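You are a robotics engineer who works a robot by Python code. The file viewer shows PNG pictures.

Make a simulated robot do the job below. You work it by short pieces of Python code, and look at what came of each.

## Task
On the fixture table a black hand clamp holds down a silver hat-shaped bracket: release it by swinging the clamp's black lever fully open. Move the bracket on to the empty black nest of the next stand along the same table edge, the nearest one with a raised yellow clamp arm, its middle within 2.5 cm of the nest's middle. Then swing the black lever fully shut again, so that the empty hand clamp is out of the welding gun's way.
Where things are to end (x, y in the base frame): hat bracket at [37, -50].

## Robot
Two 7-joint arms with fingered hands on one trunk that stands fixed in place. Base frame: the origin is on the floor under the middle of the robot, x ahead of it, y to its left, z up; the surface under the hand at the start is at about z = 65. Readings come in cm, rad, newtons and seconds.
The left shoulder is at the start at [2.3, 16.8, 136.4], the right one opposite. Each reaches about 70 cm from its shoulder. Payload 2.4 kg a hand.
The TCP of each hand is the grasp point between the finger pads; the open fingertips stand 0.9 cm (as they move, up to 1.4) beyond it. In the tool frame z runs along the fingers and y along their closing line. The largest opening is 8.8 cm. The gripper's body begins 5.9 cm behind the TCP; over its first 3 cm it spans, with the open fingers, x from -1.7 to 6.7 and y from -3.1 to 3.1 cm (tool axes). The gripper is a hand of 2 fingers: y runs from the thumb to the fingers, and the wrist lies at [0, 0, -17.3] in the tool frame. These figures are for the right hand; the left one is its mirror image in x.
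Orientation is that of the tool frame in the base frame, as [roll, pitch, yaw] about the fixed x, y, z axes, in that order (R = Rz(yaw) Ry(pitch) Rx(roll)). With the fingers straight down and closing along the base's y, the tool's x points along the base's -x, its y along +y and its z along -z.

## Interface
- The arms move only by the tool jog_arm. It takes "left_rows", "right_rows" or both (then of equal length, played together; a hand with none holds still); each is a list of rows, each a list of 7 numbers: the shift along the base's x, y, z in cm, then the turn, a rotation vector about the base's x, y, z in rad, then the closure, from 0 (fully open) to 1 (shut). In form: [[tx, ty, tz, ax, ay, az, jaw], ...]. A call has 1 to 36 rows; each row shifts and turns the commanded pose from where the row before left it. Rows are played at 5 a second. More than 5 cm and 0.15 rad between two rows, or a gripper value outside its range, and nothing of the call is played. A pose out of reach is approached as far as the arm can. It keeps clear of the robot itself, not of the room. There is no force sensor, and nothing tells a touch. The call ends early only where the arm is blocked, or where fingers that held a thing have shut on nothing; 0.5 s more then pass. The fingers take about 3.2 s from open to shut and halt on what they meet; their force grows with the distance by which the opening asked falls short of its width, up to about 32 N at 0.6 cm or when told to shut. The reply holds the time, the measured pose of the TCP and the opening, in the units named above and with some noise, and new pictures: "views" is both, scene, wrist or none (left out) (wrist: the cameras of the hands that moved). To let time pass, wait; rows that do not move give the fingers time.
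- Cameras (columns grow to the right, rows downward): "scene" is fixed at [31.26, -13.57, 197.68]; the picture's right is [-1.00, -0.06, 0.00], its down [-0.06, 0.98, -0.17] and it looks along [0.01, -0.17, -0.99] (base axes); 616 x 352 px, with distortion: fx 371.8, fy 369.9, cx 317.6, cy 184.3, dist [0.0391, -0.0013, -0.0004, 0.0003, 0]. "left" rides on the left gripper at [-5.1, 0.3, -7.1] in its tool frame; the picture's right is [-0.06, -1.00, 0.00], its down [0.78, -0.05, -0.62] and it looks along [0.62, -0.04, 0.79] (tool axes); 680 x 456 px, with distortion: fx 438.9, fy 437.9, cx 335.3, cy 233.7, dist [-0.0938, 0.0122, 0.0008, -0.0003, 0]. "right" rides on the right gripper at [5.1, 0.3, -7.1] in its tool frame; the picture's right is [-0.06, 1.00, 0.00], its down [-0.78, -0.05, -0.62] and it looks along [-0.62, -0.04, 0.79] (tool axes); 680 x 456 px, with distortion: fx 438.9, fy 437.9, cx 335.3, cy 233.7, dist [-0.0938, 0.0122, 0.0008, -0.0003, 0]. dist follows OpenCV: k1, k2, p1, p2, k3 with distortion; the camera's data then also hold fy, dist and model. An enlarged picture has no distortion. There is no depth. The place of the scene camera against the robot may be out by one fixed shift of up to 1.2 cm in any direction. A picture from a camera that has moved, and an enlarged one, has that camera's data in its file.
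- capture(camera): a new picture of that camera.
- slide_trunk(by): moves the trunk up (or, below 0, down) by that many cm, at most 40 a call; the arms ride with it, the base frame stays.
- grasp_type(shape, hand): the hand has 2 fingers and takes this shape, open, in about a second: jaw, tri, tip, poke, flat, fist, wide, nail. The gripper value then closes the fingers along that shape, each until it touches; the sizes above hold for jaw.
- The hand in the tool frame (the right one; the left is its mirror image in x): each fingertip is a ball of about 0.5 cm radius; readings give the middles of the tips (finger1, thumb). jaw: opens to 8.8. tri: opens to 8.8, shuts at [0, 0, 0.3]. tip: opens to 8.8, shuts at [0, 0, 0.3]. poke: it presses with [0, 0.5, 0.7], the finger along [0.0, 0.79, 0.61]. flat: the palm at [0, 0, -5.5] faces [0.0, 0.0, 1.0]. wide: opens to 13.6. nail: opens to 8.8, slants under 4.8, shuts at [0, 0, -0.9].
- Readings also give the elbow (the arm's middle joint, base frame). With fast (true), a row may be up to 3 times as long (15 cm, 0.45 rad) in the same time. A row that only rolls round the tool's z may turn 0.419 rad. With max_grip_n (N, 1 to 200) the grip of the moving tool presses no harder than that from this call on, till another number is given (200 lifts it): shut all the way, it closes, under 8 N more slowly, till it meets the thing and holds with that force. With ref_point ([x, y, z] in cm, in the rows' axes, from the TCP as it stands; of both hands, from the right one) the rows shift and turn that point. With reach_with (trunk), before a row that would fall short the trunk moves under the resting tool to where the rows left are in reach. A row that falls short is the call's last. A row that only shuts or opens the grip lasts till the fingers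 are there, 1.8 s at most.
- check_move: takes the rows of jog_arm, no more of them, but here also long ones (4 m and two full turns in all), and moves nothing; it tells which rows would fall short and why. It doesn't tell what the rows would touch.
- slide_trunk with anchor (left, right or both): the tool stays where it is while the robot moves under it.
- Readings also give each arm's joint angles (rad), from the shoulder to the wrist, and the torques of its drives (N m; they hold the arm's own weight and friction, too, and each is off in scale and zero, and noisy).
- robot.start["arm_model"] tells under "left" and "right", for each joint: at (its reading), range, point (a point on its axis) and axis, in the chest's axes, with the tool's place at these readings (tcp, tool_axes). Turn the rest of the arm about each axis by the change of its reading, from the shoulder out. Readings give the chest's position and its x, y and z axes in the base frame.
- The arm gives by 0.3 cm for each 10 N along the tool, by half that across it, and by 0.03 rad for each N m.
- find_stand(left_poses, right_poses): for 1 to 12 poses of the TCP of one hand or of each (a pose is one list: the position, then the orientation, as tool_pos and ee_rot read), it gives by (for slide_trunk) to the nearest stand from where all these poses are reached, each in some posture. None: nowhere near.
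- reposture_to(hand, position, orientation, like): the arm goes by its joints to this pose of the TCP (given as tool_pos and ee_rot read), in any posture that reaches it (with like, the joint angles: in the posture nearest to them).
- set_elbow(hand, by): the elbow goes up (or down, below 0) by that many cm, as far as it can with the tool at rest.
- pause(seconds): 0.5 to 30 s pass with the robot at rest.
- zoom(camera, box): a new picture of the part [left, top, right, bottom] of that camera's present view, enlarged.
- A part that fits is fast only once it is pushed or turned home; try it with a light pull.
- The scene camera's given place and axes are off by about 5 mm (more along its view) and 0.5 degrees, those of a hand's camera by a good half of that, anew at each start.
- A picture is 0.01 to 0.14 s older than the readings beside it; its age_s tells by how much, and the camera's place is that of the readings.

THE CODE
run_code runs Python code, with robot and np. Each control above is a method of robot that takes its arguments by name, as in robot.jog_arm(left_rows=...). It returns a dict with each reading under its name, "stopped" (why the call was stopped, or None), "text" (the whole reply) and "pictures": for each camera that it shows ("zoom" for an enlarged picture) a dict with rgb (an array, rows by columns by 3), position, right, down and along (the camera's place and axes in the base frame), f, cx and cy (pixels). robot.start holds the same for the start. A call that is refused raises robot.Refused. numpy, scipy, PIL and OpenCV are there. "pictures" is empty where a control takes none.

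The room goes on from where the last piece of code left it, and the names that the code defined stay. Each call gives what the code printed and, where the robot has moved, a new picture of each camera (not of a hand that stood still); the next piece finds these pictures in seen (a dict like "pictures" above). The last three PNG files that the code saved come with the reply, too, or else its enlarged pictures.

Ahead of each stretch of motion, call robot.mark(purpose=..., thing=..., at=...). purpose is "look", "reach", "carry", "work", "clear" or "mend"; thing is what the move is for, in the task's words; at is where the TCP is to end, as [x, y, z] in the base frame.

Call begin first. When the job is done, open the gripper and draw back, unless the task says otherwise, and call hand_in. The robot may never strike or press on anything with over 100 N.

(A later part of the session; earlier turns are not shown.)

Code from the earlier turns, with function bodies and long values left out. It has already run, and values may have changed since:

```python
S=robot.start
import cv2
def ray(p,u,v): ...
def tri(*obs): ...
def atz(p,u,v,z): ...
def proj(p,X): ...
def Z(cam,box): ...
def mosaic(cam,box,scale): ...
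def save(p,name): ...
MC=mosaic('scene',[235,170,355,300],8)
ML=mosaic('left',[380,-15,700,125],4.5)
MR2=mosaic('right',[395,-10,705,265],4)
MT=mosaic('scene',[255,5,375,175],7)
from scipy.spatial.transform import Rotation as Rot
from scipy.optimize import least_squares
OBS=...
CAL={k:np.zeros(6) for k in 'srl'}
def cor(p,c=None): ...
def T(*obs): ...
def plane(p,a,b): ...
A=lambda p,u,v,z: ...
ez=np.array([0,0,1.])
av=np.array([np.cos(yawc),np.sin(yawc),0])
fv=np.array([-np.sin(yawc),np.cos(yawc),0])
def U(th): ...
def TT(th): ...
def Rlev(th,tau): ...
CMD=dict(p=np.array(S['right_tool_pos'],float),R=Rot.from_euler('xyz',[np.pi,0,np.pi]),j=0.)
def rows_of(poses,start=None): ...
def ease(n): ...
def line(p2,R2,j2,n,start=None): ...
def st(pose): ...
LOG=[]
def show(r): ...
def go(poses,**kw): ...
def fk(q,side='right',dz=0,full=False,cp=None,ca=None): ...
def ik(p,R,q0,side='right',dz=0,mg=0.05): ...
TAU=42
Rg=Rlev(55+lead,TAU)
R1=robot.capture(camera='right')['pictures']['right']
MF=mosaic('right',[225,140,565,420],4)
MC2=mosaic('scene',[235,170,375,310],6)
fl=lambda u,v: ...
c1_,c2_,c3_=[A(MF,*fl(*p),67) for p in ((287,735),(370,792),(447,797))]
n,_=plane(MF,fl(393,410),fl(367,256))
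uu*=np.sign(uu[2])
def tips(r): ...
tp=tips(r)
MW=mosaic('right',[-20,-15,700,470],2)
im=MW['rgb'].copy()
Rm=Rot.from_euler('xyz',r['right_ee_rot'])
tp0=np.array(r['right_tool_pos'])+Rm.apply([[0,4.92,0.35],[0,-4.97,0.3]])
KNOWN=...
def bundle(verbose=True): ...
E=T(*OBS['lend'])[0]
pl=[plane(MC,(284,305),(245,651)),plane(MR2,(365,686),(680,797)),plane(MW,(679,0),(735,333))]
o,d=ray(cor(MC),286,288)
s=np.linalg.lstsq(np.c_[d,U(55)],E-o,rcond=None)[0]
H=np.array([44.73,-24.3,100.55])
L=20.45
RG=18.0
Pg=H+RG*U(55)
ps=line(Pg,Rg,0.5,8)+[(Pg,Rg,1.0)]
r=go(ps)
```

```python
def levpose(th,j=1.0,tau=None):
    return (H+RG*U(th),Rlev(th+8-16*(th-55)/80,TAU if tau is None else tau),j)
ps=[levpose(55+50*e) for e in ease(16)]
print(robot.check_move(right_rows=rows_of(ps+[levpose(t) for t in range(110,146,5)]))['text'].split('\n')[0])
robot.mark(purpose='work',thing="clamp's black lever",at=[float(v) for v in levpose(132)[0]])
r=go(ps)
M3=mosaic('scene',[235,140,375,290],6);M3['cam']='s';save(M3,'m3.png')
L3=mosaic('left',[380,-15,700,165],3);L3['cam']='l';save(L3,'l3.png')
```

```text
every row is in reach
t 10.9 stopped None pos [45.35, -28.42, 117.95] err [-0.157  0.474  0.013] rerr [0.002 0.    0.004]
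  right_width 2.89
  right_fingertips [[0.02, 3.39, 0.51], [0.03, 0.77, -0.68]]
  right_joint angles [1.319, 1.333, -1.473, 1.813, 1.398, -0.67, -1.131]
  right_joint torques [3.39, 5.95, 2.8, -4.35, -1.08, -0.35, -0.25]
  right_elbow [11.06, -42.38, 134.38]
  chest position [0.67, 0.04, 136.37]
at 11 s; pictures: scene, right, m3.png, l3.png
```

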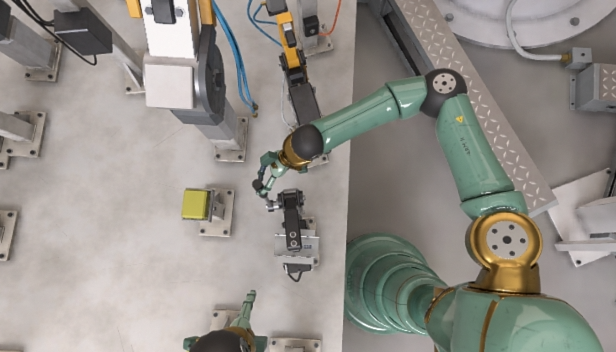

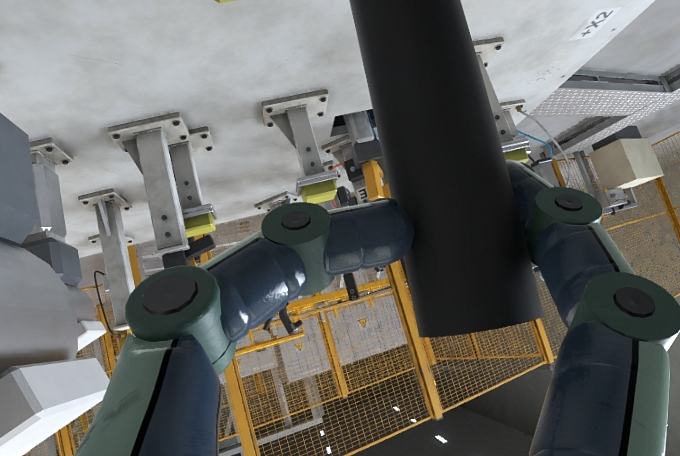

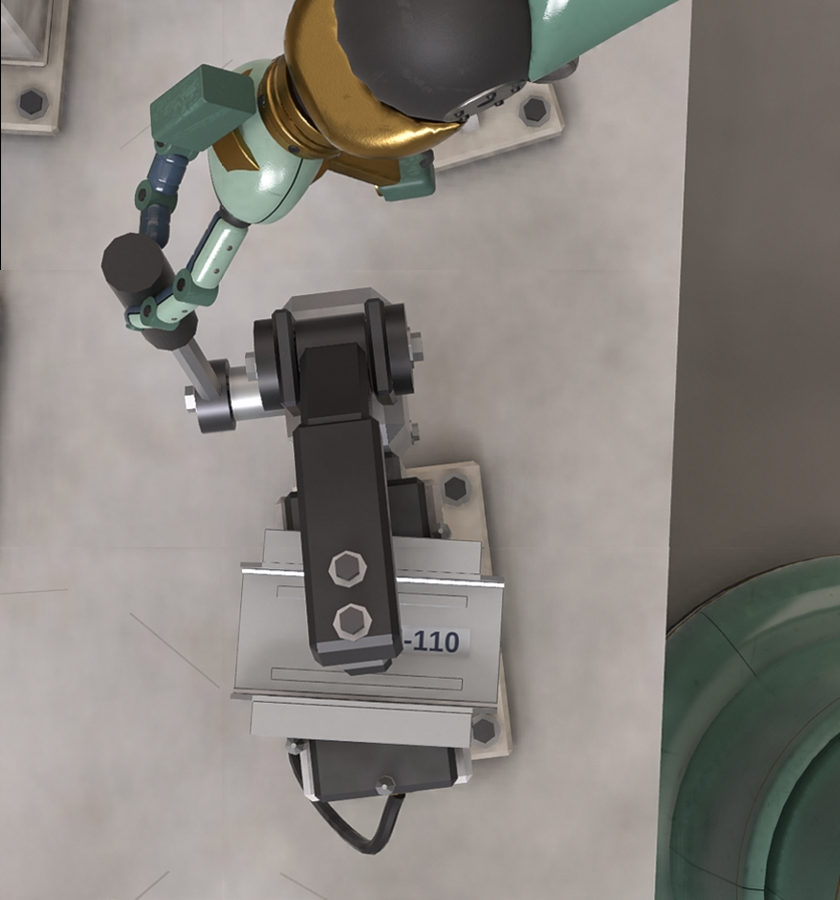

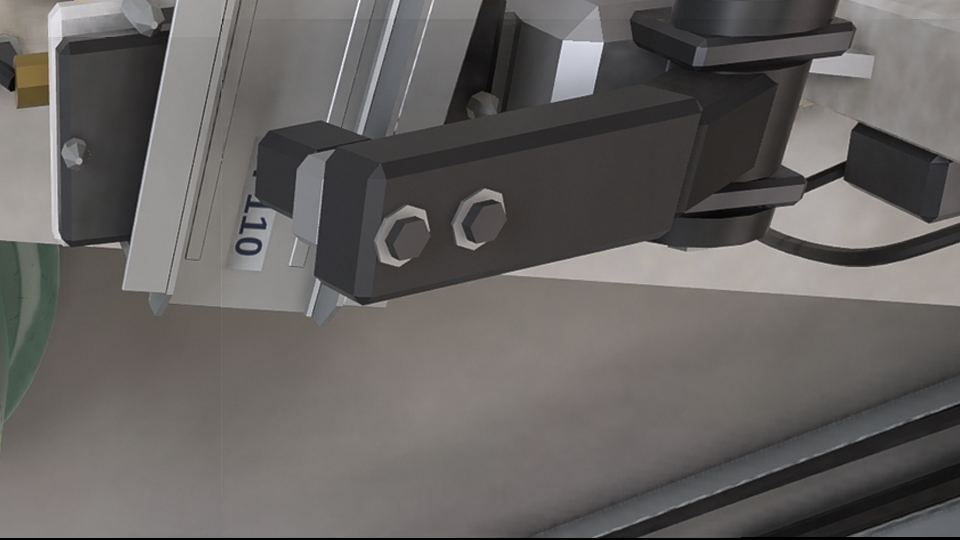

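```python
def levang(p,u,v):
    ths=np.arange(30,190,0.1);pp=proj(cor(p),[H+L*U(t) for t in ths]);e=np.linalg.norm(pp-[u,v],axis=1);i=e.argmin();return round(ths[i],1),(pp[i]-[u,v]).round(1)
print(levang(M3,133,262))
b=T((M3,352,622),(L3,408,239));print(b)
PV=np.array([35.59,-26.28,105.93]);b0=np.array([36.97,-13.18,109.85])
ang=lambda b:np.degrees(np.arctan2((b-PV)[2],(b-PV)@fv))
print('arm',ang(b[0])-ang(b0))
def Jac(r):
    p,R,pts,axs=fk(r['right_joint angles'],full=True)
    Jv=lambda X,n:np.array([np.cross(axs[i],X-pts[i]) if i<n else np.zeros(3) for i in range(7)])/100
    G=np.c_[Jv(pts[3],3)[:,2],Jv(pts[5],5)[:,2],Jv(p,7)[:,2]]*9.81
    return Jv(p,7),G
free=[S,LOG[0][1]]
Gm=np.vstack([Jac(x)[1] for x in free]);tq=np.concatenate([x['right_joint torques'] for x in free])
mass=np.linalg.lstsq(Gm,tq,rcond=None)[0];print(mass,Gm@mass-tq)
def force(r):
    J,G=Jac(r);t=np.array(r['right_joint torques'])-G@mass;w=1/np.array([.5,.5,.3,.3,.12,.12,.12])
    F=np.linalg.lstsq(J*w[:,None],t*w,rcond=None)[0];return F
for (c,x),th in zip(LOG,(55,55,97)):
    F=force(x);print(F,'open dir',-F@TT(th),'radial',F@U(th),'axial',F@av)
```

```text
(np.float64(96.4), array([4.8, 0. ]))
(array([ 37.24, -14.71, 113.03]), [0.02, 0.02])
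arm 15.357151261468292
[ 2.418  1.536 -0.739] [ 0.155 -0.975 -0.272  0.351  0.13   0.019  0.13   1.289 -0.501 -0.21  -0.536  1.139  0.344  0.08 ]
[ 1.473 -1.048  2.935] open dir 2.7315535142451006 radial 1.6704340823749426 axial 1.2776962193970296
[-5.337  0.124  5.433] open dir 2.287349361991818 radial 5.030753350017096 axial -5.241739613649077
[ 9.617 -8.502 -1.722] open dir 10.121897249016143 radial -0.49245621190615835 axial 8.06417166350386
at 11 s; pictures: none, as the robot has not moved
```

```python
def levpose(th,j=0.77,deep=0.3,tau=None):
    R=Rlev(th+8-16*(th-55)/80,TAU if tau is None else tau)
    return (H+RG*U(th)+deep*R.apply([0,0,1]),R,j)
ps=[levpose(105+17*e,0.77,0.3*e) for e in ease(8)]
r=go(ps)
F=force(r);print(-F@TT(120),F@U(120),F@av)
M4=mosaic('scene',[220,110,360,290],5);M4['cam']='s';save(M4,'m4.png')
L4=mosaic('left',[380,-15,700,215],3);L4['cam']='l';save(L4,'l4.png')
```

```text
t 12.9 stopped None pos [46.59, -33.26, 115.93] err [0.088 0.313 0.314] rerr [ 0.011 -0.002  0.   ]
  right_width 2.66
  right_fingertips [[-0.01, 3.63, 0.4], [0.0, 0.84, -0.89]]
  right_joint angles [1.164, 1.307, -1.372, 1.468, 2.089, -0.651, -1.749]
  right_joint torques [2.17, 5.73, 0.95, -4.22, -1.22, 0.73, -0.27]
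  right_elbow [11.34, -42.3, 133.08]
  chest position [0.53, -0.02, 136.38]
11.637428310453052 -1.1270145944322978 8.717274894181966
at 13 s; pictures: scene, right, m4.png, l4.png
```

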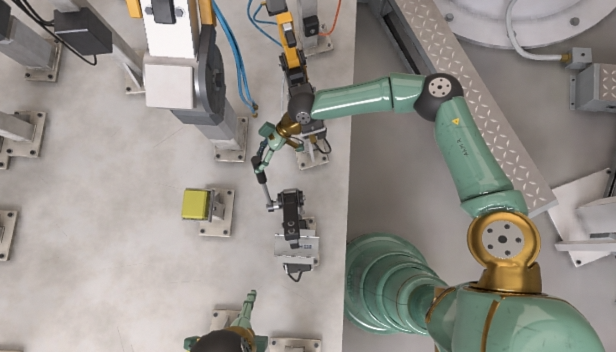

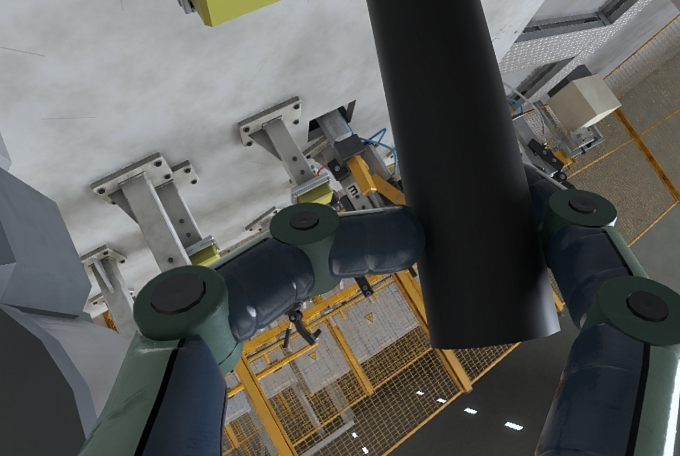

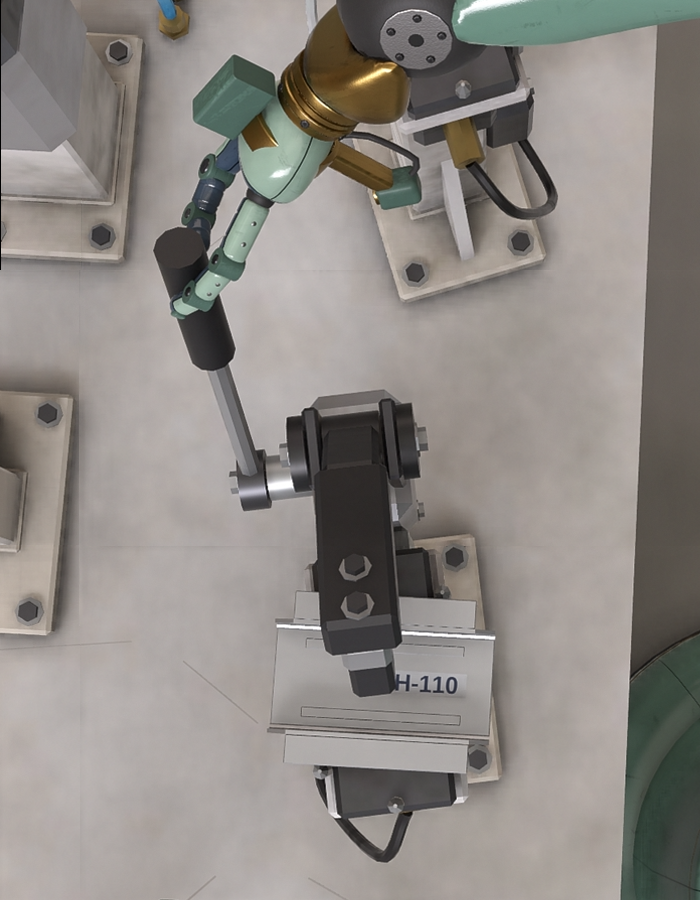

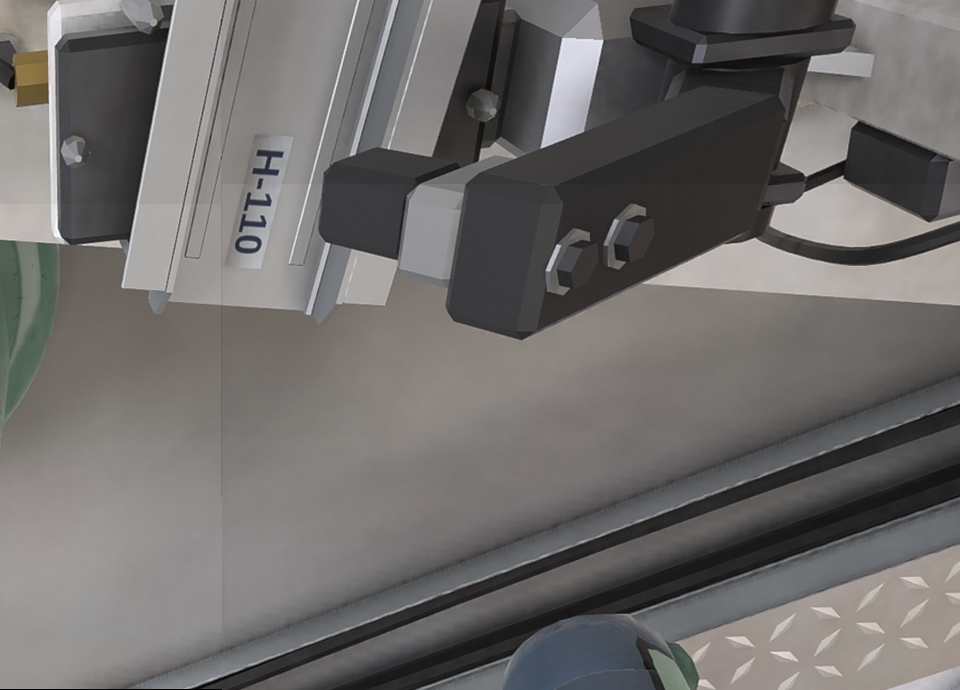

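```python
print(levang(M4,178,248))
b=T((M4,357,603),(L4,577,264));print(b,'arm',ang(b[0])-ang(b0))
def intool(r,X):
    Rm=Rot.from_euler('xyz',r['right_ee_rot']);return Rm.inv().apply(np.array(X)-r['right_tool_pos'])
for (c,x),th in zip(LOG[1:],(55,96.4,levang(M4,178,248)[0])):
    t=tips(x)-H;print(th,'tips (tang, axial, radial)',np.c_[t@TT(th),t@av,t@U(th)].round(2).tolist())
```

```text
(np.float64(112.6), array([6.8, 0. ]))
(array([ 37.67, -17.39, 116.16]), [0.09, 0.09]) arm 33.37710012472043
55 tips (tang, axial, radial) [[1.3, 0.46, 17.75], [-1.03, 0.19, 17.56]]
96.4 tips (tang, axial, radial) [[1.21, 0.24, 17.76], [-1.49, -0.56, 18.33]]
112.6 tips (tang, axial, radial) [[1.11, 0.61, 17.71], [-1.75, -0.26, 18.44]]
at 13 s; pictures: none, as the robot has not moved
```

```python
def lp(th,thh,tau=42,j=0.77,deep=0.3):
    R=Rlev(thh,tau);return (H+RG*U(th)+deep*R.apply([0,0,1]),R,j)
ps=[lp(122+19*e,116.6+11.4*e) for e in ease(9)]
r=go(ps)
F=force(r);print(-F@TT(132),F@U(132),F@av)
M5=mosaic('scene',[220,100,360,280],5);M5['cam']='s';save(M5,'m5.png')
L5=mosaic('left',[380,-15,700,215],3);L5['cam']='l';save(L5,'l5.png')
```

```text
t 15.2 stopped None pos [47.25, -37.94, 112.21] err [ 0.012 -0.016  0.508] rerr [ 0.025 -0.003 -0.004]
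  right_width 2.41
  right_fingertips [[-0.07, 3.57, 0.3], [-0.03, 0.89, -1.12]]
  right_joint angles [1.035, 1.15, -1.288, 0.969, 2.553, -0.916, -2.194]
  right_joint torques [-0.92, 3.44, -2.73, -0.31, -2.19, -0.38, -0.55]
  right_elbow [14.13, -40.56, 129.94]
  chest position [0.59, 0.02, 136.25]
7.2186775337212925 -9.21895632091188 -1.1167256353062391
at 15 s; pictures: scene, right, m5.png, l5.png
```

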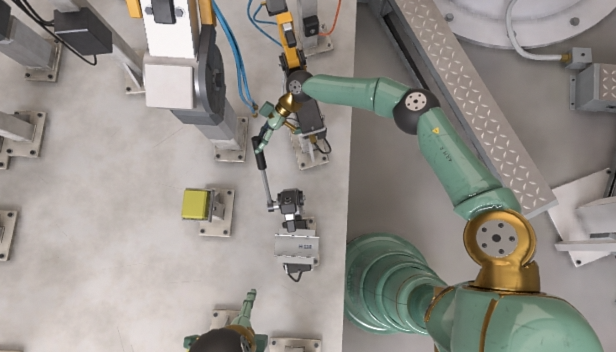

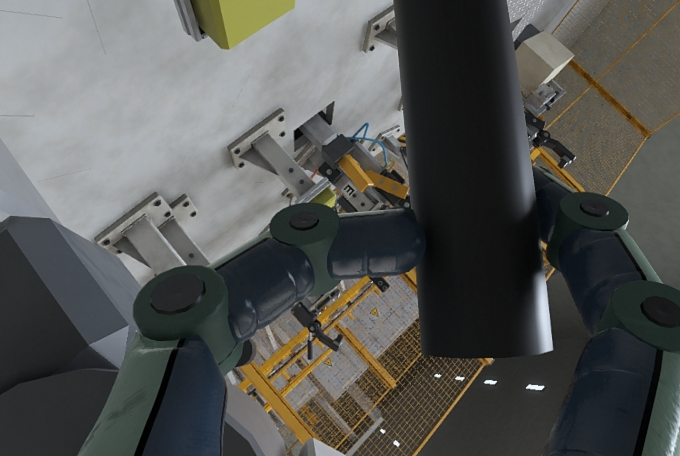

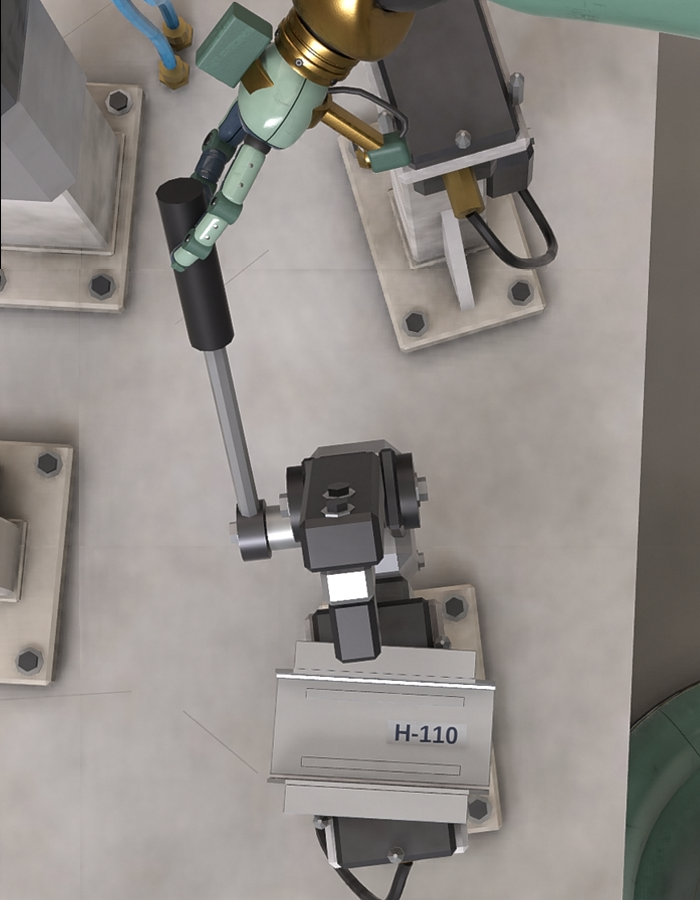

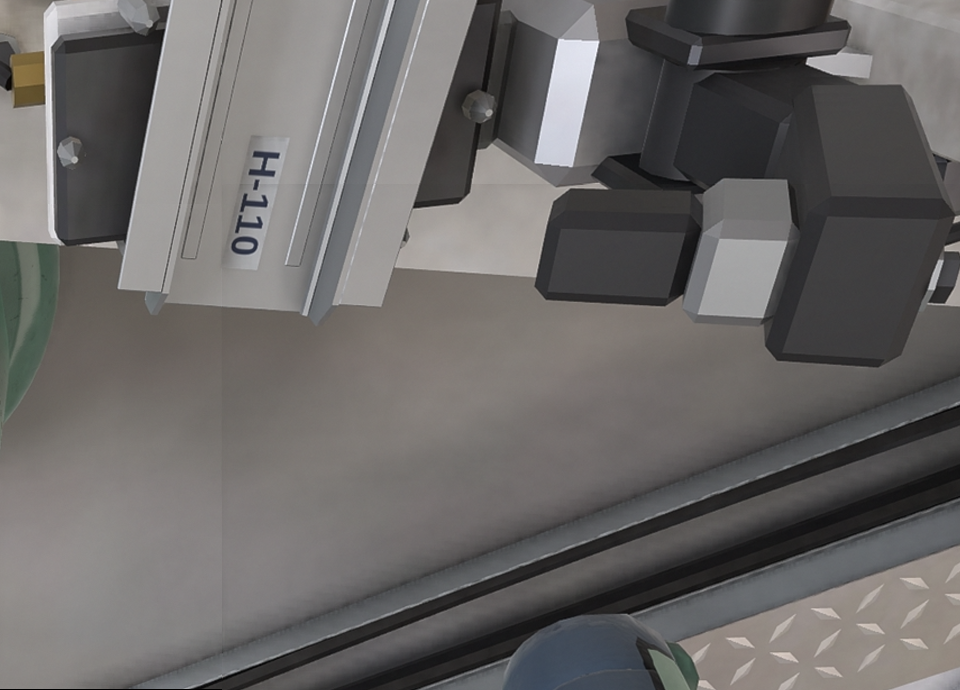

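```python
th5=levang(M5,179,191);print(th5)
def armang(p,u,v,X0=b0):
    As=np.arange(-5,140,0.1);pp=proj(cor(p),[PV+Rot.from_rotvec(av*np.radians(a)).apply(X0-PV) for a in As]);e=np.linalg.norm(pp-[u,v],axis=1);i=e.argmin();return round(As[i],1),(pp[i]-[u,v]).round(1)
print(armang(M5,338,503),armang(L5,953,277))
t=tips(r)-H;print(np.c_[t@TT(th5[0]),t@av,t@U(th5[0])])
for th,thh,tau in ((148,130,42),(155,131,41),(162,130,39),(170,128,36)):
    p,R,j=lp(th,thh,tau);print(th,p,'cam',p+R.apply([5.1,.3,-7.1]),'cam corner',p+R.apply([6.7,-1,-6.5]),'wrist',p+R.apply([0,0,-17.3]),ik(p,R,np.array(r['right_joint angles'])))
print(robot.check_move(right_rows=rows_of([lp(*a) for a in ((148,130,42),(155,131,41),(162,130,39),(170,128,36))]))['text'].split('\n')[0])
```

```text
(np.float64(132.6), array([8.9, 1. ]))
(np.float64(63.6), array([1.7, 0. ])) (np.float64(63.4), array([-0.1,  3.6]))
[[ 1.238  0.457 17.597]
 [-1.382 -0.526 18.766]]
148 [ 47.45  -39.176 109.918] cam [ 39.19  -41.555 111.538] cam corner [ 38.417 -41.707 109.541] wrist [ 37.414 -49.255 119.766] (array([ 1.008,  1.033, -1.267,  0.721,  2.59 , -1.027, -2.306]), np.float64(0.00020071770503066994))
155 [ 47.62  -40.206 107.986] cam [ 39.414 -42.703 109.702] cam corner [ 38.611 -42.834 107.715] wrist [ 37.858 -50.544 117.84 ] (array([ 1.061,  0.799, -1.265,  0.215,  2.597, -1.273, -2.462]), np.float64(0.07514405470543305))
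162 [ 47.746 -41.    105.934] cam [ 39.642 -43.642 107.895] cam corner [ 38.796 -43.835 105.931] wrist [ 38.453 -51.337 116.233] (array([ 1.039,  0.792, -1.305,  0.211,  2.617, -1.233, -2.488]), np.float64(1.2179734633775485))
170 [ 47.835 -41.602 103.484] cam [ 39.895 -44.42  105.833] cam corner [ 38.991 -44.721 103.909] wrist [ 39.246 -51.794 114.513] (array([ 1.012,  0.778, -1.312,  0.211,  2.579, -1.185, -2.509]), np.float64(2.358012535162505))
right hand would fall short: row 3, 4 (row 3: the arm is stretched; short by 2.1 cm and 0.035 rad; the last pose is in reach with the trunk moved by -10.0 cm; with reach_with the robot looks for a place from which the rows are in reach)
at 15 s; pictures: scene
```

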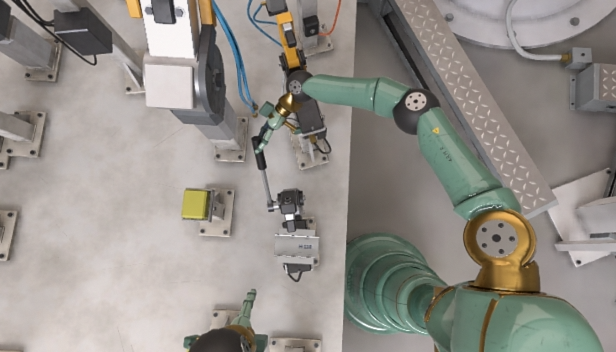

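```python
yawc=np.radians(10.4)
av=np.array([np.cos(yawc),np.sin(yawc),0]);fv=np.array([-np.sin(yawc),np.cos(yawc),0])
H=E-L*U(55);print(H,levang(M3,133,262),levang(M4,178,248),levang(M5,179,191))
g=CMD['R'].inv().apply(H+18.1*U(132.6)-CMD['p']);print('grip point in commanded tool',g)
Rref=CMD['R']
def lq(th,dth,rr=18.1,j=0.77):
    R=Rot.from_rotvec(av*np.radians(dth))*Rref
    return (H+rr*U(th)-R.apply(g),R,j)
ps=[lq(132.6+13.4*e,-5*e,18.1+0.05*e) for e in ease(8)]
p,R,j=ps[-1];print(p,'cam',p+R.apply([5.1,.3,-7.1]),'wrist',p+R.apply([0,0,-17.3]))
ck=robot.check_move(right_rows=rows_of(ps))['text'].split('\n')[0];print(ck)
if ck.startswith('every'):
    robot.mark(purpose='work',thing="clamp's black lever",at=[float(v) for v in p])
    r=go(ps)
    F=force(r);print(-F@TT(145),F@U(145),F@av)
    M6=mosaic('scene',[220,100,360,280],5);M6['cam']='s';save(M6,'m6.png')
```

```text
[ 44.867 -24.257 100.568] (np.float64(96.5), array([-0.3,  0. ])) (np.float64(112.8), array([ 0.9, -0.3])) (np.float64(133.1), array([1.7, 0.1]))
grip point in commanded tool [-0.571  2.625 -0.465]
[ 47.776 -40.855 108.678] cam [ 39.48  -43.033 110.394] wrist [ 37.517 -49.693 119.446]
every row is in reach
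t 17.3 stopped None pos [48.09, -40.1, 109.73] err [0.314 0.755 1.052] rerr [ 0.038 -0.005 -0.005]
  right_width 2.59
  right_fingertips [[-0.01, 4.71, 0.13], [0.06, 1.7, -1.31]]
  right_joint angles [1.019, 1.019, -1.255, 0.679, 2.538, -1.007, -2.347]
  right_joint torques [-4.9, 10.18, -5.94, -7.06, -4.67, 2.09, -0.87]
  right_elbow [16.72, -38.64, 128.3]
  chest position [0.54, 0.44, 136.41]
28.554411249732876 -0.4860024960700491 -3.5115931932976134
at 17 s; pictures: scene, right, left, m6.png
```

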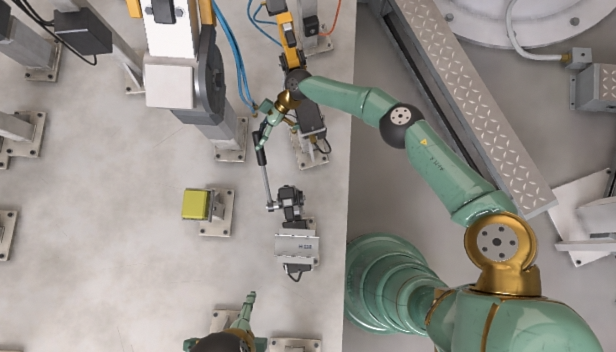

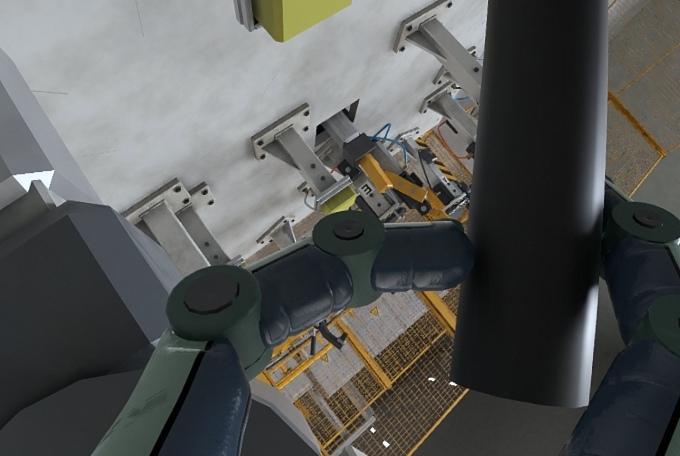

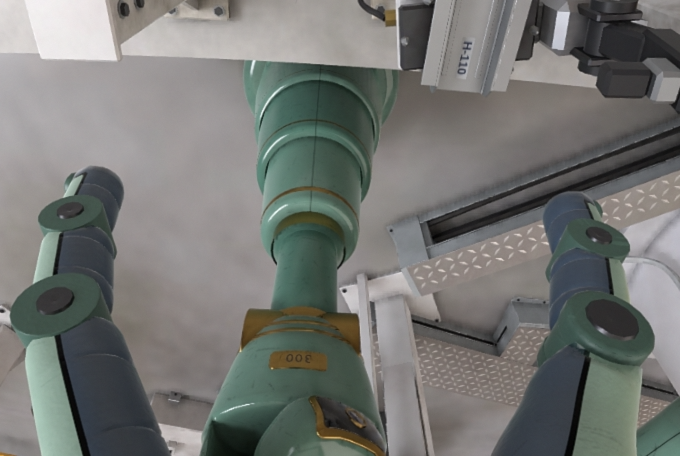

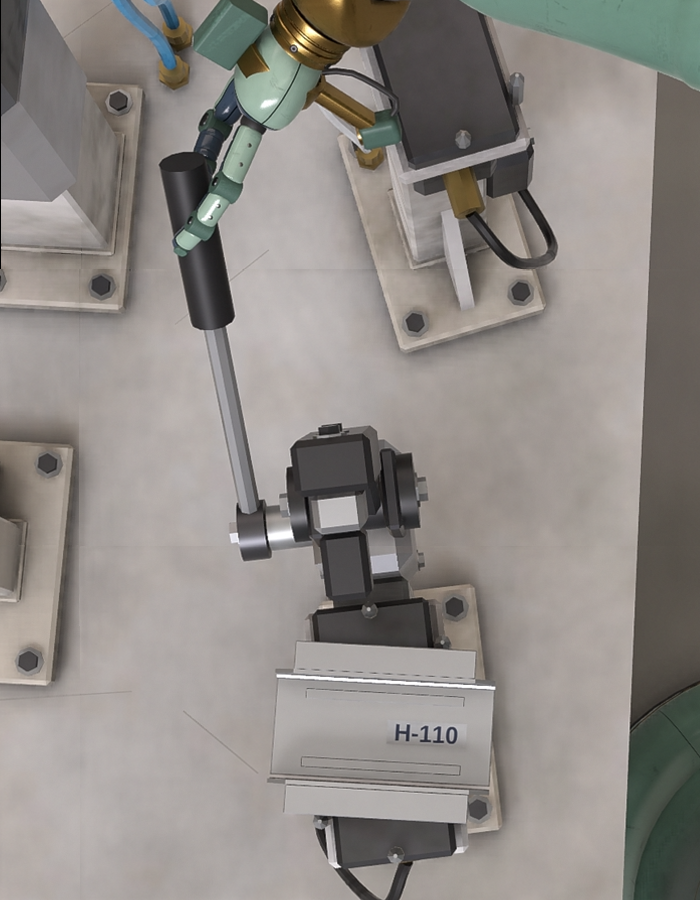

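```python
th6=levang(M6,182,162);print(th6,armang(M6,330,424))
t=tips(r)-H;print(np.c_[t@TT(th6[0]),t@av,t@U(th6[0])])
MB=mosaic('scene',[262,205,332,280],12);MB['cam']='s';save(MB,'mb.png')
LB=mosaic('left',[390,-15,590,110],6);LB['cam']='l';save(LB,'lb.png')
LA=mosaic('left',[540,-15,710,130],5);LA['cam']='l';save(LA,'la.png')
```

```text
(np.float64(142.0), array([2.6, 0.7])) (np.float64(78.7), array([-2.4,  0.1]))
[[ 1.748  0.448 16.927]
 [-0.832 -0.616 18.756]]
at 17 s; pictures: mb.png, lb.png, la.png
```

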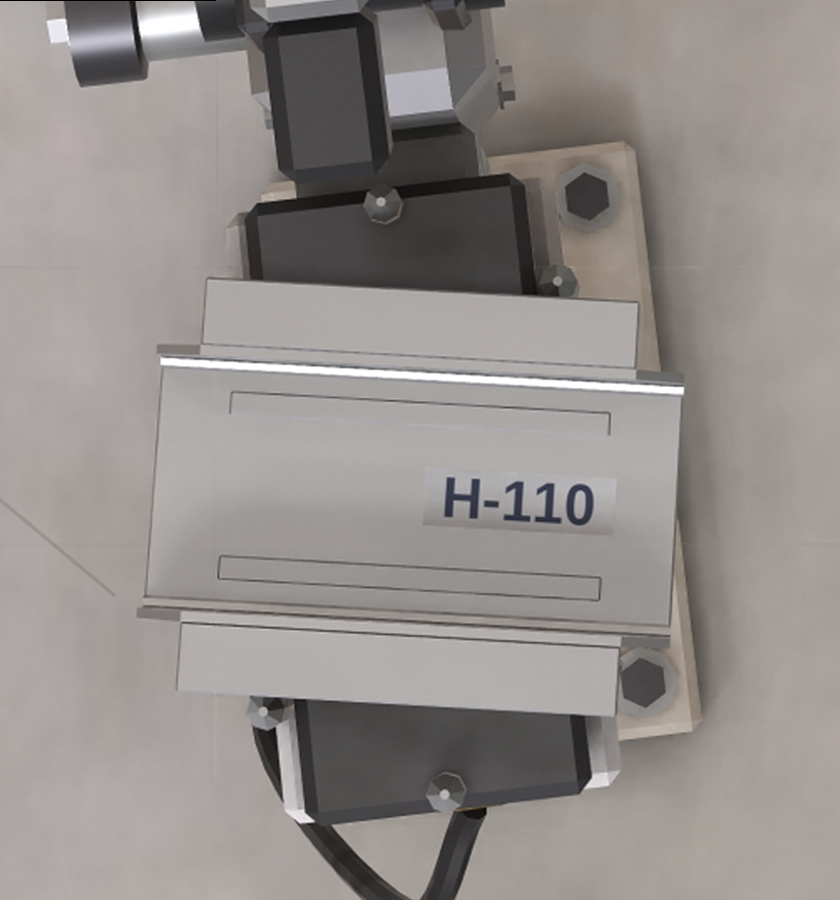

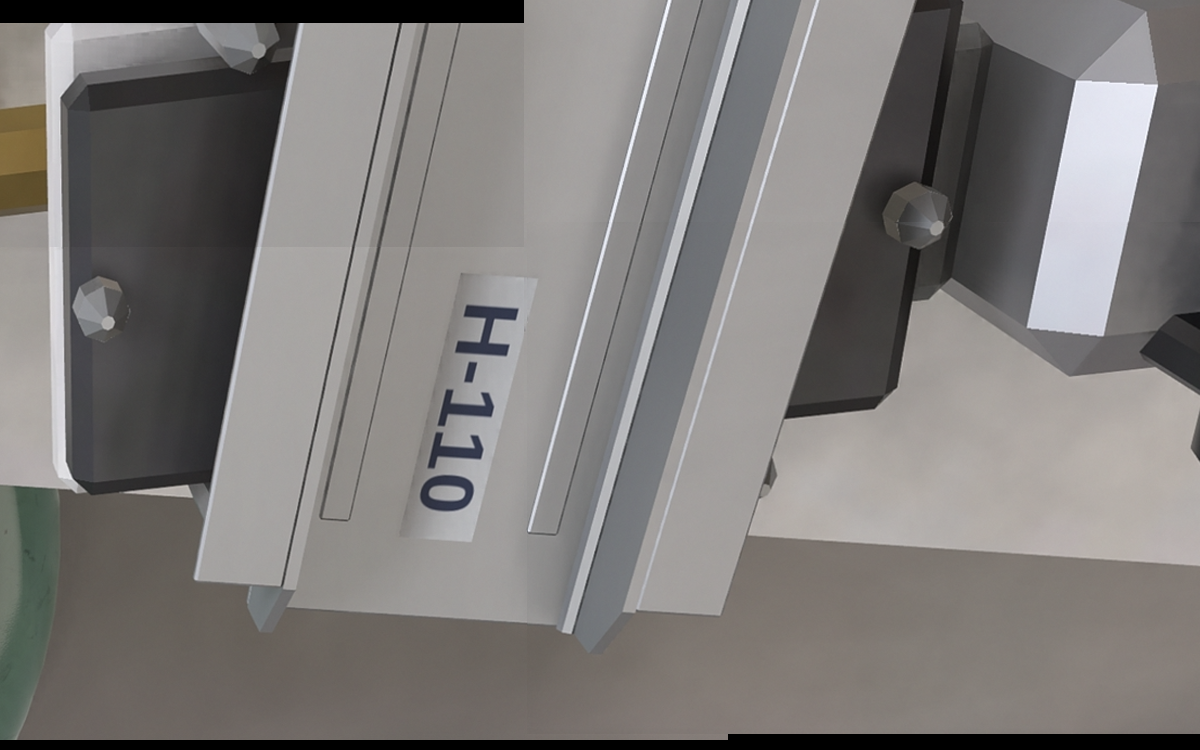

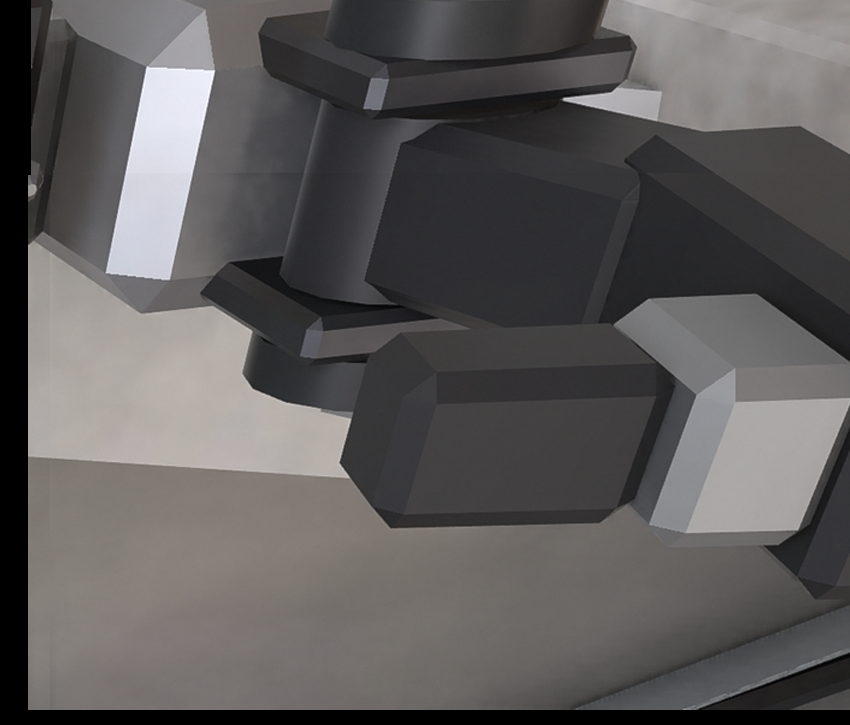

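```python
robot.mark(purpose='clear',thing="clamp's black lever",at=[float(v) for v in CMD['p']])
r=robot.grasp_type(shape='wide',hand='right');CMD['j']=0.;LOG.append((dict(CMD),r));show(r)
M7=mosaic('scene',[220,100,360,280],5);M7['cam']='s';save(M7,'m7.png')
cs=np.array([A(MB,u,v,104.4) for u,v in ((207,278),(639,302),(614,716),(177,690))]);print(cs,cs.mean(0))
print('pin',T((MB,381,202),(LB,936,228)),T((MB,445,795),(LB,108,323)),'label',T((MB,426,467),(LB,538,279)),'fl',T((MB,614,716),(LB,194,580)))
print('pad',T((MB,290,168),(LA,437,403)),T((MB,372,162),(LA,403,512)))
```

```text
t 18.2 stopped None pos [47.76, -41.19, 108.45] err [-0.016 -0.335 -0.228] rerr [ 0.01   0.001 -0.002]
  right_width 13.34
  right_fingertips [[-0.02, 7.15, -1.33], [0.0, -7.02, -1.12]]
  right_joint angles [1.002, 1.028, -1.26, 0.691, 2.525, -0.986, -2.365]
  right_joint torques [4.24, 5.3, 1.71, 0.17, -0.03, 0.12, -0.1]
  right_elbow [16.54, -38.32, 128.15]
  chest position [0.87, -0.47, 136.19]
[[ 41.68 -18.45 104.4 ]
 [ 32.69 -18.49 104.4 ]
 [ 32.69 -10.07 104.4 ]
 [ 41.64 -10.05 104.4 ]] [ 37.175 -14.265 104.4  ]
pin (array([ 38.2 , -20.28, 103.16]), [0.08, 0.08]) (array([ 36.06,  -8.21, 103.26]), [0.03, 0.03]) label (array([ 36.93, -14.84, 102.36]), [0.07, 0.07]) fl (array([ 32.66, -10.02, 104.28]), [0.05, 0.05])
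pad (array([ 38.89, -19.75, 117.34]), [0.09, 0.09]) (array([ 37.47, -19.98, 117.3 ]), [0.05, 0.05])
at 18 s; pictures: scene, right, left, m7.png
```

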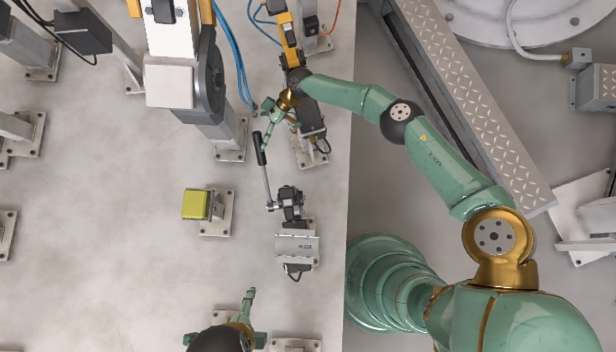

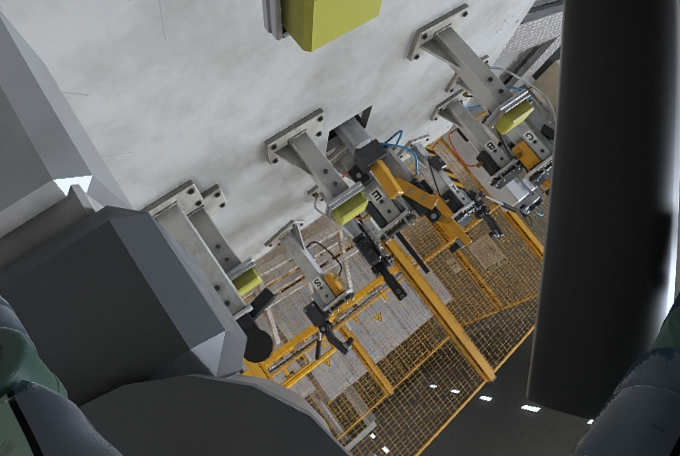

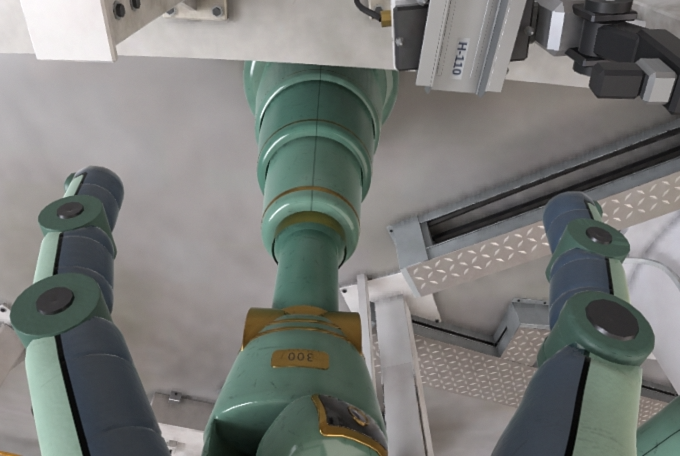

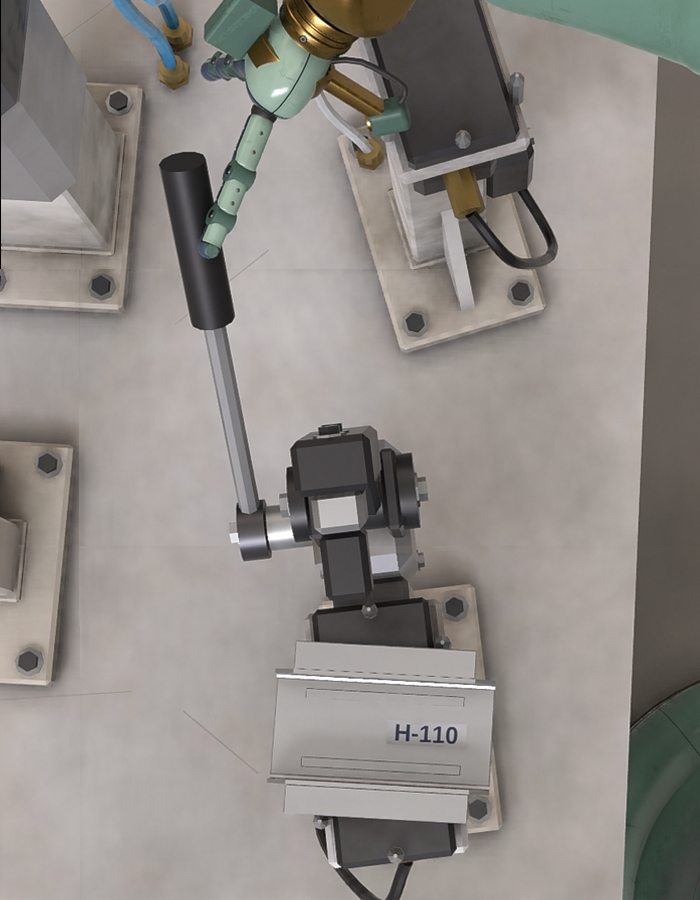

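```python
from scipy.interpolate import CubicSpline, PchipInterpolator
Rdown=Rot.from_euler('xyz',[np.pi,0,np.pi])
def spline(wps,n,start=None,prof=None):
    s=start or CMD
    P=np.array([s['p']]+[w[0] for w in wps],float)
    RV=np.array([np.zeros(3)]+[(w[1]*s['R'].inv()).as_rotvec() for w in wps]);J=[s['j']]+[w[2] for w in wps]
    d=np.r_[0,np.cumsum(np.hypot(np.linalg.norm(np.diff(P,axis=0),axis=1),15*np.linalg.norm(np.diff(RV,axis=0),axis=1)))];d/=d[-1]
    cp=CubicSpline(d,P,bc_type='natural');cr=PchipInterpolator(d,RV);cj=PchipInterpolator(d,J)
    if prof is None:
        t=(np.arange(n)+.5)/n;v=np.minimum(1,np.minimum(t,1-t)/0.22);prof=np.cumsum(v)/v.sum()
    return [(cp(e),Rot.from_rotvec(cr(min(e,1)))*s['R'],float(np.clip(cj(min(e,1)),0,1))) for e in prof]
def mix(R1,R2,e): return Rot.from_rotvec((R2*R1.inv()).as_rotvec()*e)*R1
def handpts(j,wmax=13.6,hold=False):
    h=wmax*(1-j)/2+.55;zt=0.3-max(0,h-5)*0.65;out=[]
    for s in (1,-1):
        K=np.array([[0,s*1.8,-6],[0,s*(2.6+.38*h),-3.6],[0,s*(1.3+.8*h),zt-1.6],[0,s*h,zt]])
        for a,b,rr in zip(K[:-1],K[1:],(.8,.7,.6)):
            for t in (0,.5,1): out.append(('finger' if s>0 else 'thumb',a+(b-a)*t,rr))
    for y in (-1.4,0,1.4): out.append(('palm',[0,y,-7.3],1.8))
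    out+=[('body',[0,0,-11],2.8),('body',[0,0,-14],3),('wrist',[0,0,-17.3],3.4),('box',[-4,0,-9.5],2),('box',[-4,0,-7.5],2),('cam',[5.3,.3,-7.3],1.6),('cam',[3.5,0,-9],1)]
    if hold:
        for x in np.linspace(-5.3,5.3,7):
            for y,z in ((-4,0),(4,0),(-2.4,2),(2.4,2),(0,2)): out.append(('bracket',[x,y,z],.3))
    return out
def caps(th=140):
    C={'handle':(H+12*U(th),H+(L-.5)*U(th),1.2),'rod':(H,H+12*U(th),.6),'pivot':([36.5,-26.1,105.9],[42,-25.1,105.9],2.3),
    'nest':([34.9,-44.2,102.7],[39.2,-55.8,102.7],3.3),'yarm':([41,-61,110],[41.5,-62.5,123],2.0),'ypad':([41,-61,122],[39.7,-57,122],1.4),'big':([62,-52,110],[62,-52,120],8),
    'lthumb':([41.4,-6.5,138],[41.4,-6,143],1),'lfinger':([41.4,3.4,138],[41.4,3,143],1)}
    for i,p in enumerate(([34.9,-44.2],[39.2,-55.8],[35.1,-55.1],[41.8,-52.7],[39,-45.05],[32.35,-47.4])): C['pin%d'%i]=(p+[104],p+[107],.4)
    if th>130: C.update(arm=([39.3,-25.7,107],[39.3,-26.5,112],1.8),arm2=([39.3,-26.5,112],[39,-25.2,118.3],2.1),pad=([38.3,-20.5,116.3],[38.9,-24,117],1.5))
    return C
def clear(ps,C,**kw):
    for i,(p,R,j) in enumerate(ps):
        best=(99,)
        for n,x,rr in handpts(j,**kw):
            X=p+R.apply(x)
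            for k,(a,b,rc) in C.items():
                a=np.array(a,float);b=np.array(b,float);t=np.clip((X-a)@(b-a)/((b-a)@(b-a)),0,1);d=np.linalg.norm(X-a-t*(b-a))-rr-rc
                if d<best[0]: best=(round(float(d),1),n,k)
        print(i+1,p.round(1),round(j,2),best)
BC=np.array([37.17,-14.26,104.35]);Rs=CMD['R'];jb=1-10.0/13.6
ps=spline([([44.3,-42.8,113],mix(Rs,Rdown,.08),0.02),([35,-38,117.5],mix(Rs,Rdown,.5),.15),([31.3,-26,115.5],mix(Rs,Rdown,.85),jb),([33.3,-16.5,111.3],Rdown,jb),([BC[0],BC[1],108.3],Rdown,jb)],22)
C=caps();C.update(f1=([32.7,-18,104.1],[41.7,-18,104.1],.5),f2=([32.7,-10.5,104.1],[41.7,-10.5,104.1],.5))
clear(ps,C);rw=np.array(rows_of(ps));print(np.linalg.norm(rw[:,:3],axis=1).max(),np.linalg.norm(rw[:,3:6],axis=1).max())
Rt=Rot.from_rotvec([0,0,np.radians(20)])*Rdown
print(robot.check_move(right_rows=rows_of(ps+[(BC,Rdown,jb),([30,-15,111],Rdown,jb),([28,-30,113],Rdown,jb),([37,-50,112],Rt,jb),([37,-50,108],Rt,jb)]))['text'].split('\n')[0])
```

```text
1 [ 47.6 -41.  108.9] 0.0 (1.0, 'finger', 'handle')
2 [ 47.1 -41.3 109.6] 0.0 (1.7, 'finger', 'handle')
3 [ 46.3 -41.9 110.7] 0.01 (2.5, 'wrist', 'ypad')
4 [ 45.1 -42.6 112.1] 0.01 (2.8, 'wrist', 'ypad')
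5 [ 43.4 -42.9 113.8] 0.03 (4.2, 'body', 'ypad')
6 [ 41.3 -42.5 115.2] 0.05 (5.8, 'thumb', 'pin3')
7 [ 39.  -41.5 116.3] 0.08 (6.8, 'thumb', 'pin4')
8 [ 36.9 -40.  117.1] 0.12 (6.7, 'finger', 'arm2')
9 [ 35.1 -38.1 117.5] 0.15 (5.7, 'finger', 'arm2')
10 [ 33.6 -36.  117.6] 0.18 (4.8, 'finger', 'arm2')
11 [ 32.6 -33.6 117.3] 0.21 (4.3, 'finger', 'arm2')
12 [ 31.9 -31.1 116.8] 0.24 (4.4, 'finger', 'arm2')
13 [ 31.5 -28.4 116.2] 0.26 (4.3, 'box', 'arm2')
14 [ 31.3 -25.6 115.4] 0.26 (2.6, 'box', 'arm2')
15 [ 31.3 -22.8 114.5] 0.26 (1.9, 'box', 'arm2')
16 [ 31.6 -20.1 113.4] 0.26 (2.0, 'box', 'pad')
17 [ 32.4 -17.8 112.2] 0.26 (1.3, 'box', 'pad')
18 [ 33.7 -16.1 110.9] 0.26 (1.4, 'box', 'pad')
19 [ 35.1 -15.2 109.8] 0.26 (1.8, 'thumb', 'pad')
20 [ 36.2 -14.7 109. ] 0.26 (1.6, 'palm', 'pad')
21 [ 36.9 -14.4 108.5] 0.26 (1.7, 'palm', 'pad')
22 [ 37.2 -14.3 108.3] 0.26 (1.7, 'palm', 'pad')
2.9795221951221853 0.09604741600764725
every row is in reach
at 18 s; pictures: scene
```

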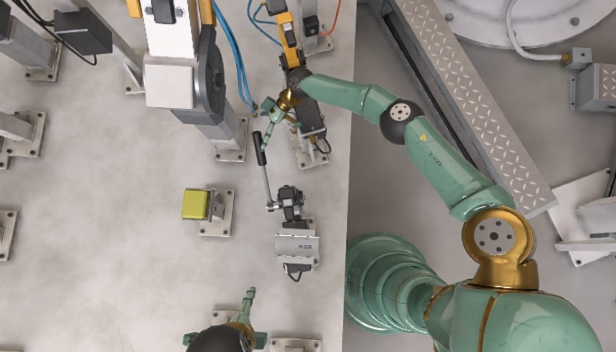

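```python
def totool(p,r):
    q=cor(p);Rm=Rot.from_euler('xyz',r['right_ee_rot']).inv()
    q['position']=Rm.apply(q['position']-r['right_tool_pos'])
    for k in ('right','down','along'): q[k]=Rm.apply(q[k])
    return q
print('box',tri((totool(MC2,LOG[0][1]),403,617),(totool(M3,LOG[2][1]),202,110),(totool(M4,LOG[3][1]),232,96),(totool(M5,LOG[4][1]),234,46),(totool(MT,S),513,758)))
# yellow arm: points in the mid plane of its stand
e1,e2=T(*OBS['tpinE+'])[0],T(*OBS['tpinE-'])[0];ft=(e1-e2);ft[2]=0;ft/=np.linalg.norm(ft);at=np.cross(ft,ez);NC=(e1+e2)/2;print(NC,np.degrees(np.arctan2(at[1],at[0])))
for uv in ((262,282),(205,90)):
    o,d=ray(cor(MT),*uv);print([ (o+d*(z-o[2])/d[2]).round(1) for z in (120,122,124)])
ps=spline([([44.6,-41.6,113.2],mix(Rs,Rdown,.15),0.02),([34.5,-37.5,117],mix(Rs,Rdown,.55),.15),([30.3,-26,114.5],mix(Rs,Rdown,.85),jb),([32.3,-16,110.3],Rdown,jb),([BC[0],BC[1],107.8],Rdown,jb)],21)
clear(ps,C)
```

```text
box (array([-3.2 , -0.07, -8.5 ]), [0.11, 0.14, 0.03, 0.2, 0.21])
[ 37.05  -49.985 107.16 ] 20.11748280193723
[array([ 40.3, -59. , 120. ]), array([ 40. , -57.8, 122. ]), array([ 39.8, -56.7, 124. ])]
[array([ 42.6, -65.8, 120. ]), array([ 42.3, -64.4, 122. ]), array([ 42.1, -63.1, 124. ])]
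1 [ 47.6 -40.9 108.9] 0.0 (1.1, 'finger', 'handle')
2 [ 47.2 -41.1 109.7] 0.0 (1.7, 'finger', 'handle')
3 [ 46.4 -41.3 111. ] 0.01 (2.9, 'finger', 'handle')
4 [ 45.1 -41.6 112.7] 0.02 (4.0, 'wrist', 'ypad')
5 [ 43.1 -41.5 114.4] 0.03 (5.8, 'thumb', 'pin3')
6 [ 40.6 -41.  115.7] 0.06 (6.4, 'thumb', 'pin4')
7 [ 38.1 -40.  116.5] 0.1 (6.3, 'finger', 'arm2')
8 [ 35.7 -38.5 116.9] 0.13 (5.6, 'finger', 'arm2')
9 [ 33.7 -36.7 117. ] 0.16 (5.1, 'finger', 'arm2')
10 [ 32.3 -34.4 116.7] 0.2 (4.9, 'finger', 'arm2')
11 [ 31.3 -31.8 116.1] 0.23 (5.1, 'finger', 'arm2')
12 [ 30.7 -29.  115.4] 0.25 (4.7, 'box', 'arm2')
13 [ 30.3 -26.  114.5] 0.26 (2.9, 'box', 'arm2')
14 [ 30.1 -22.9 113.5] 0.26 (2.3, 'box', 'arm2')
15 [ 30.3 -19.9 112.4] 0.26 (2.1, 'box', 'pad')
16 [ 31.1 -17.4 111.2] 0.26 (1.6, 'box', 'pad')
17 [ 32.7 -15.7 110. ] 0.26 (1.7, 'box', 'pad')
18 [ 34.5 -14.9 109.1] 0.26 (2.1, 'box', 'pad')
19 [ 35.9 -14.5 108.4] 0.26 (1.9, 'palm', 'pad')
20 [ 36.9 -14.3 107.9] 0.26 (1.8, 'palm', 'pad')
21 [ 37.2 -14.3 107.8] 0.26 (1.8, 'palm', 'pad')
at 18 s; pictures: none, as the robot has not moved
```

```python
robot.mark(purpose='reach',thing='hat bracket',at=[float(v) for v in BC])
r=go(ps)
W8=mosaic('right',[-20,-15,700,470],1.6);W8['cam']='r';save(W8,'w8.png')
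L8=mosaic('left',[380,-15,700,215],3);L8['cam']='l';save(L8,'l8.png')
M8=mosaic('scene',[245,190,345,290],7);M8['cam']='s';save(M8,'m8.png')
print(tips(r))
```

```text
t 22.9 stopped None pos [37.11, -14.3, 107.76] err [-0.06 -0.04 -0.04] rerr [ 0.001 -0.    -0.001]
  right_width 9.88
  right_fingertips [[-0.01, 5.44, 0.01], [-0.05, -5.45, 0.0]]
  right_joint angles [1.176, 0.791, -1.452, 1.822, 1.248, -1.471, -0.541]
  right_joint torques [5.61, 1.0, 2.54, 0.64, -0.09, -0.02, -0.1]
  right_elbow [21.67, -34.29, 128.51]
  chest position [0.83, -0.17, 136.37]
[[ 37.123  -8.86  107.753]
 [ 37.157 -19.75  107.757]]
at 23 s; pictures: scene, right, w8.png, l8.png, m8.png
```

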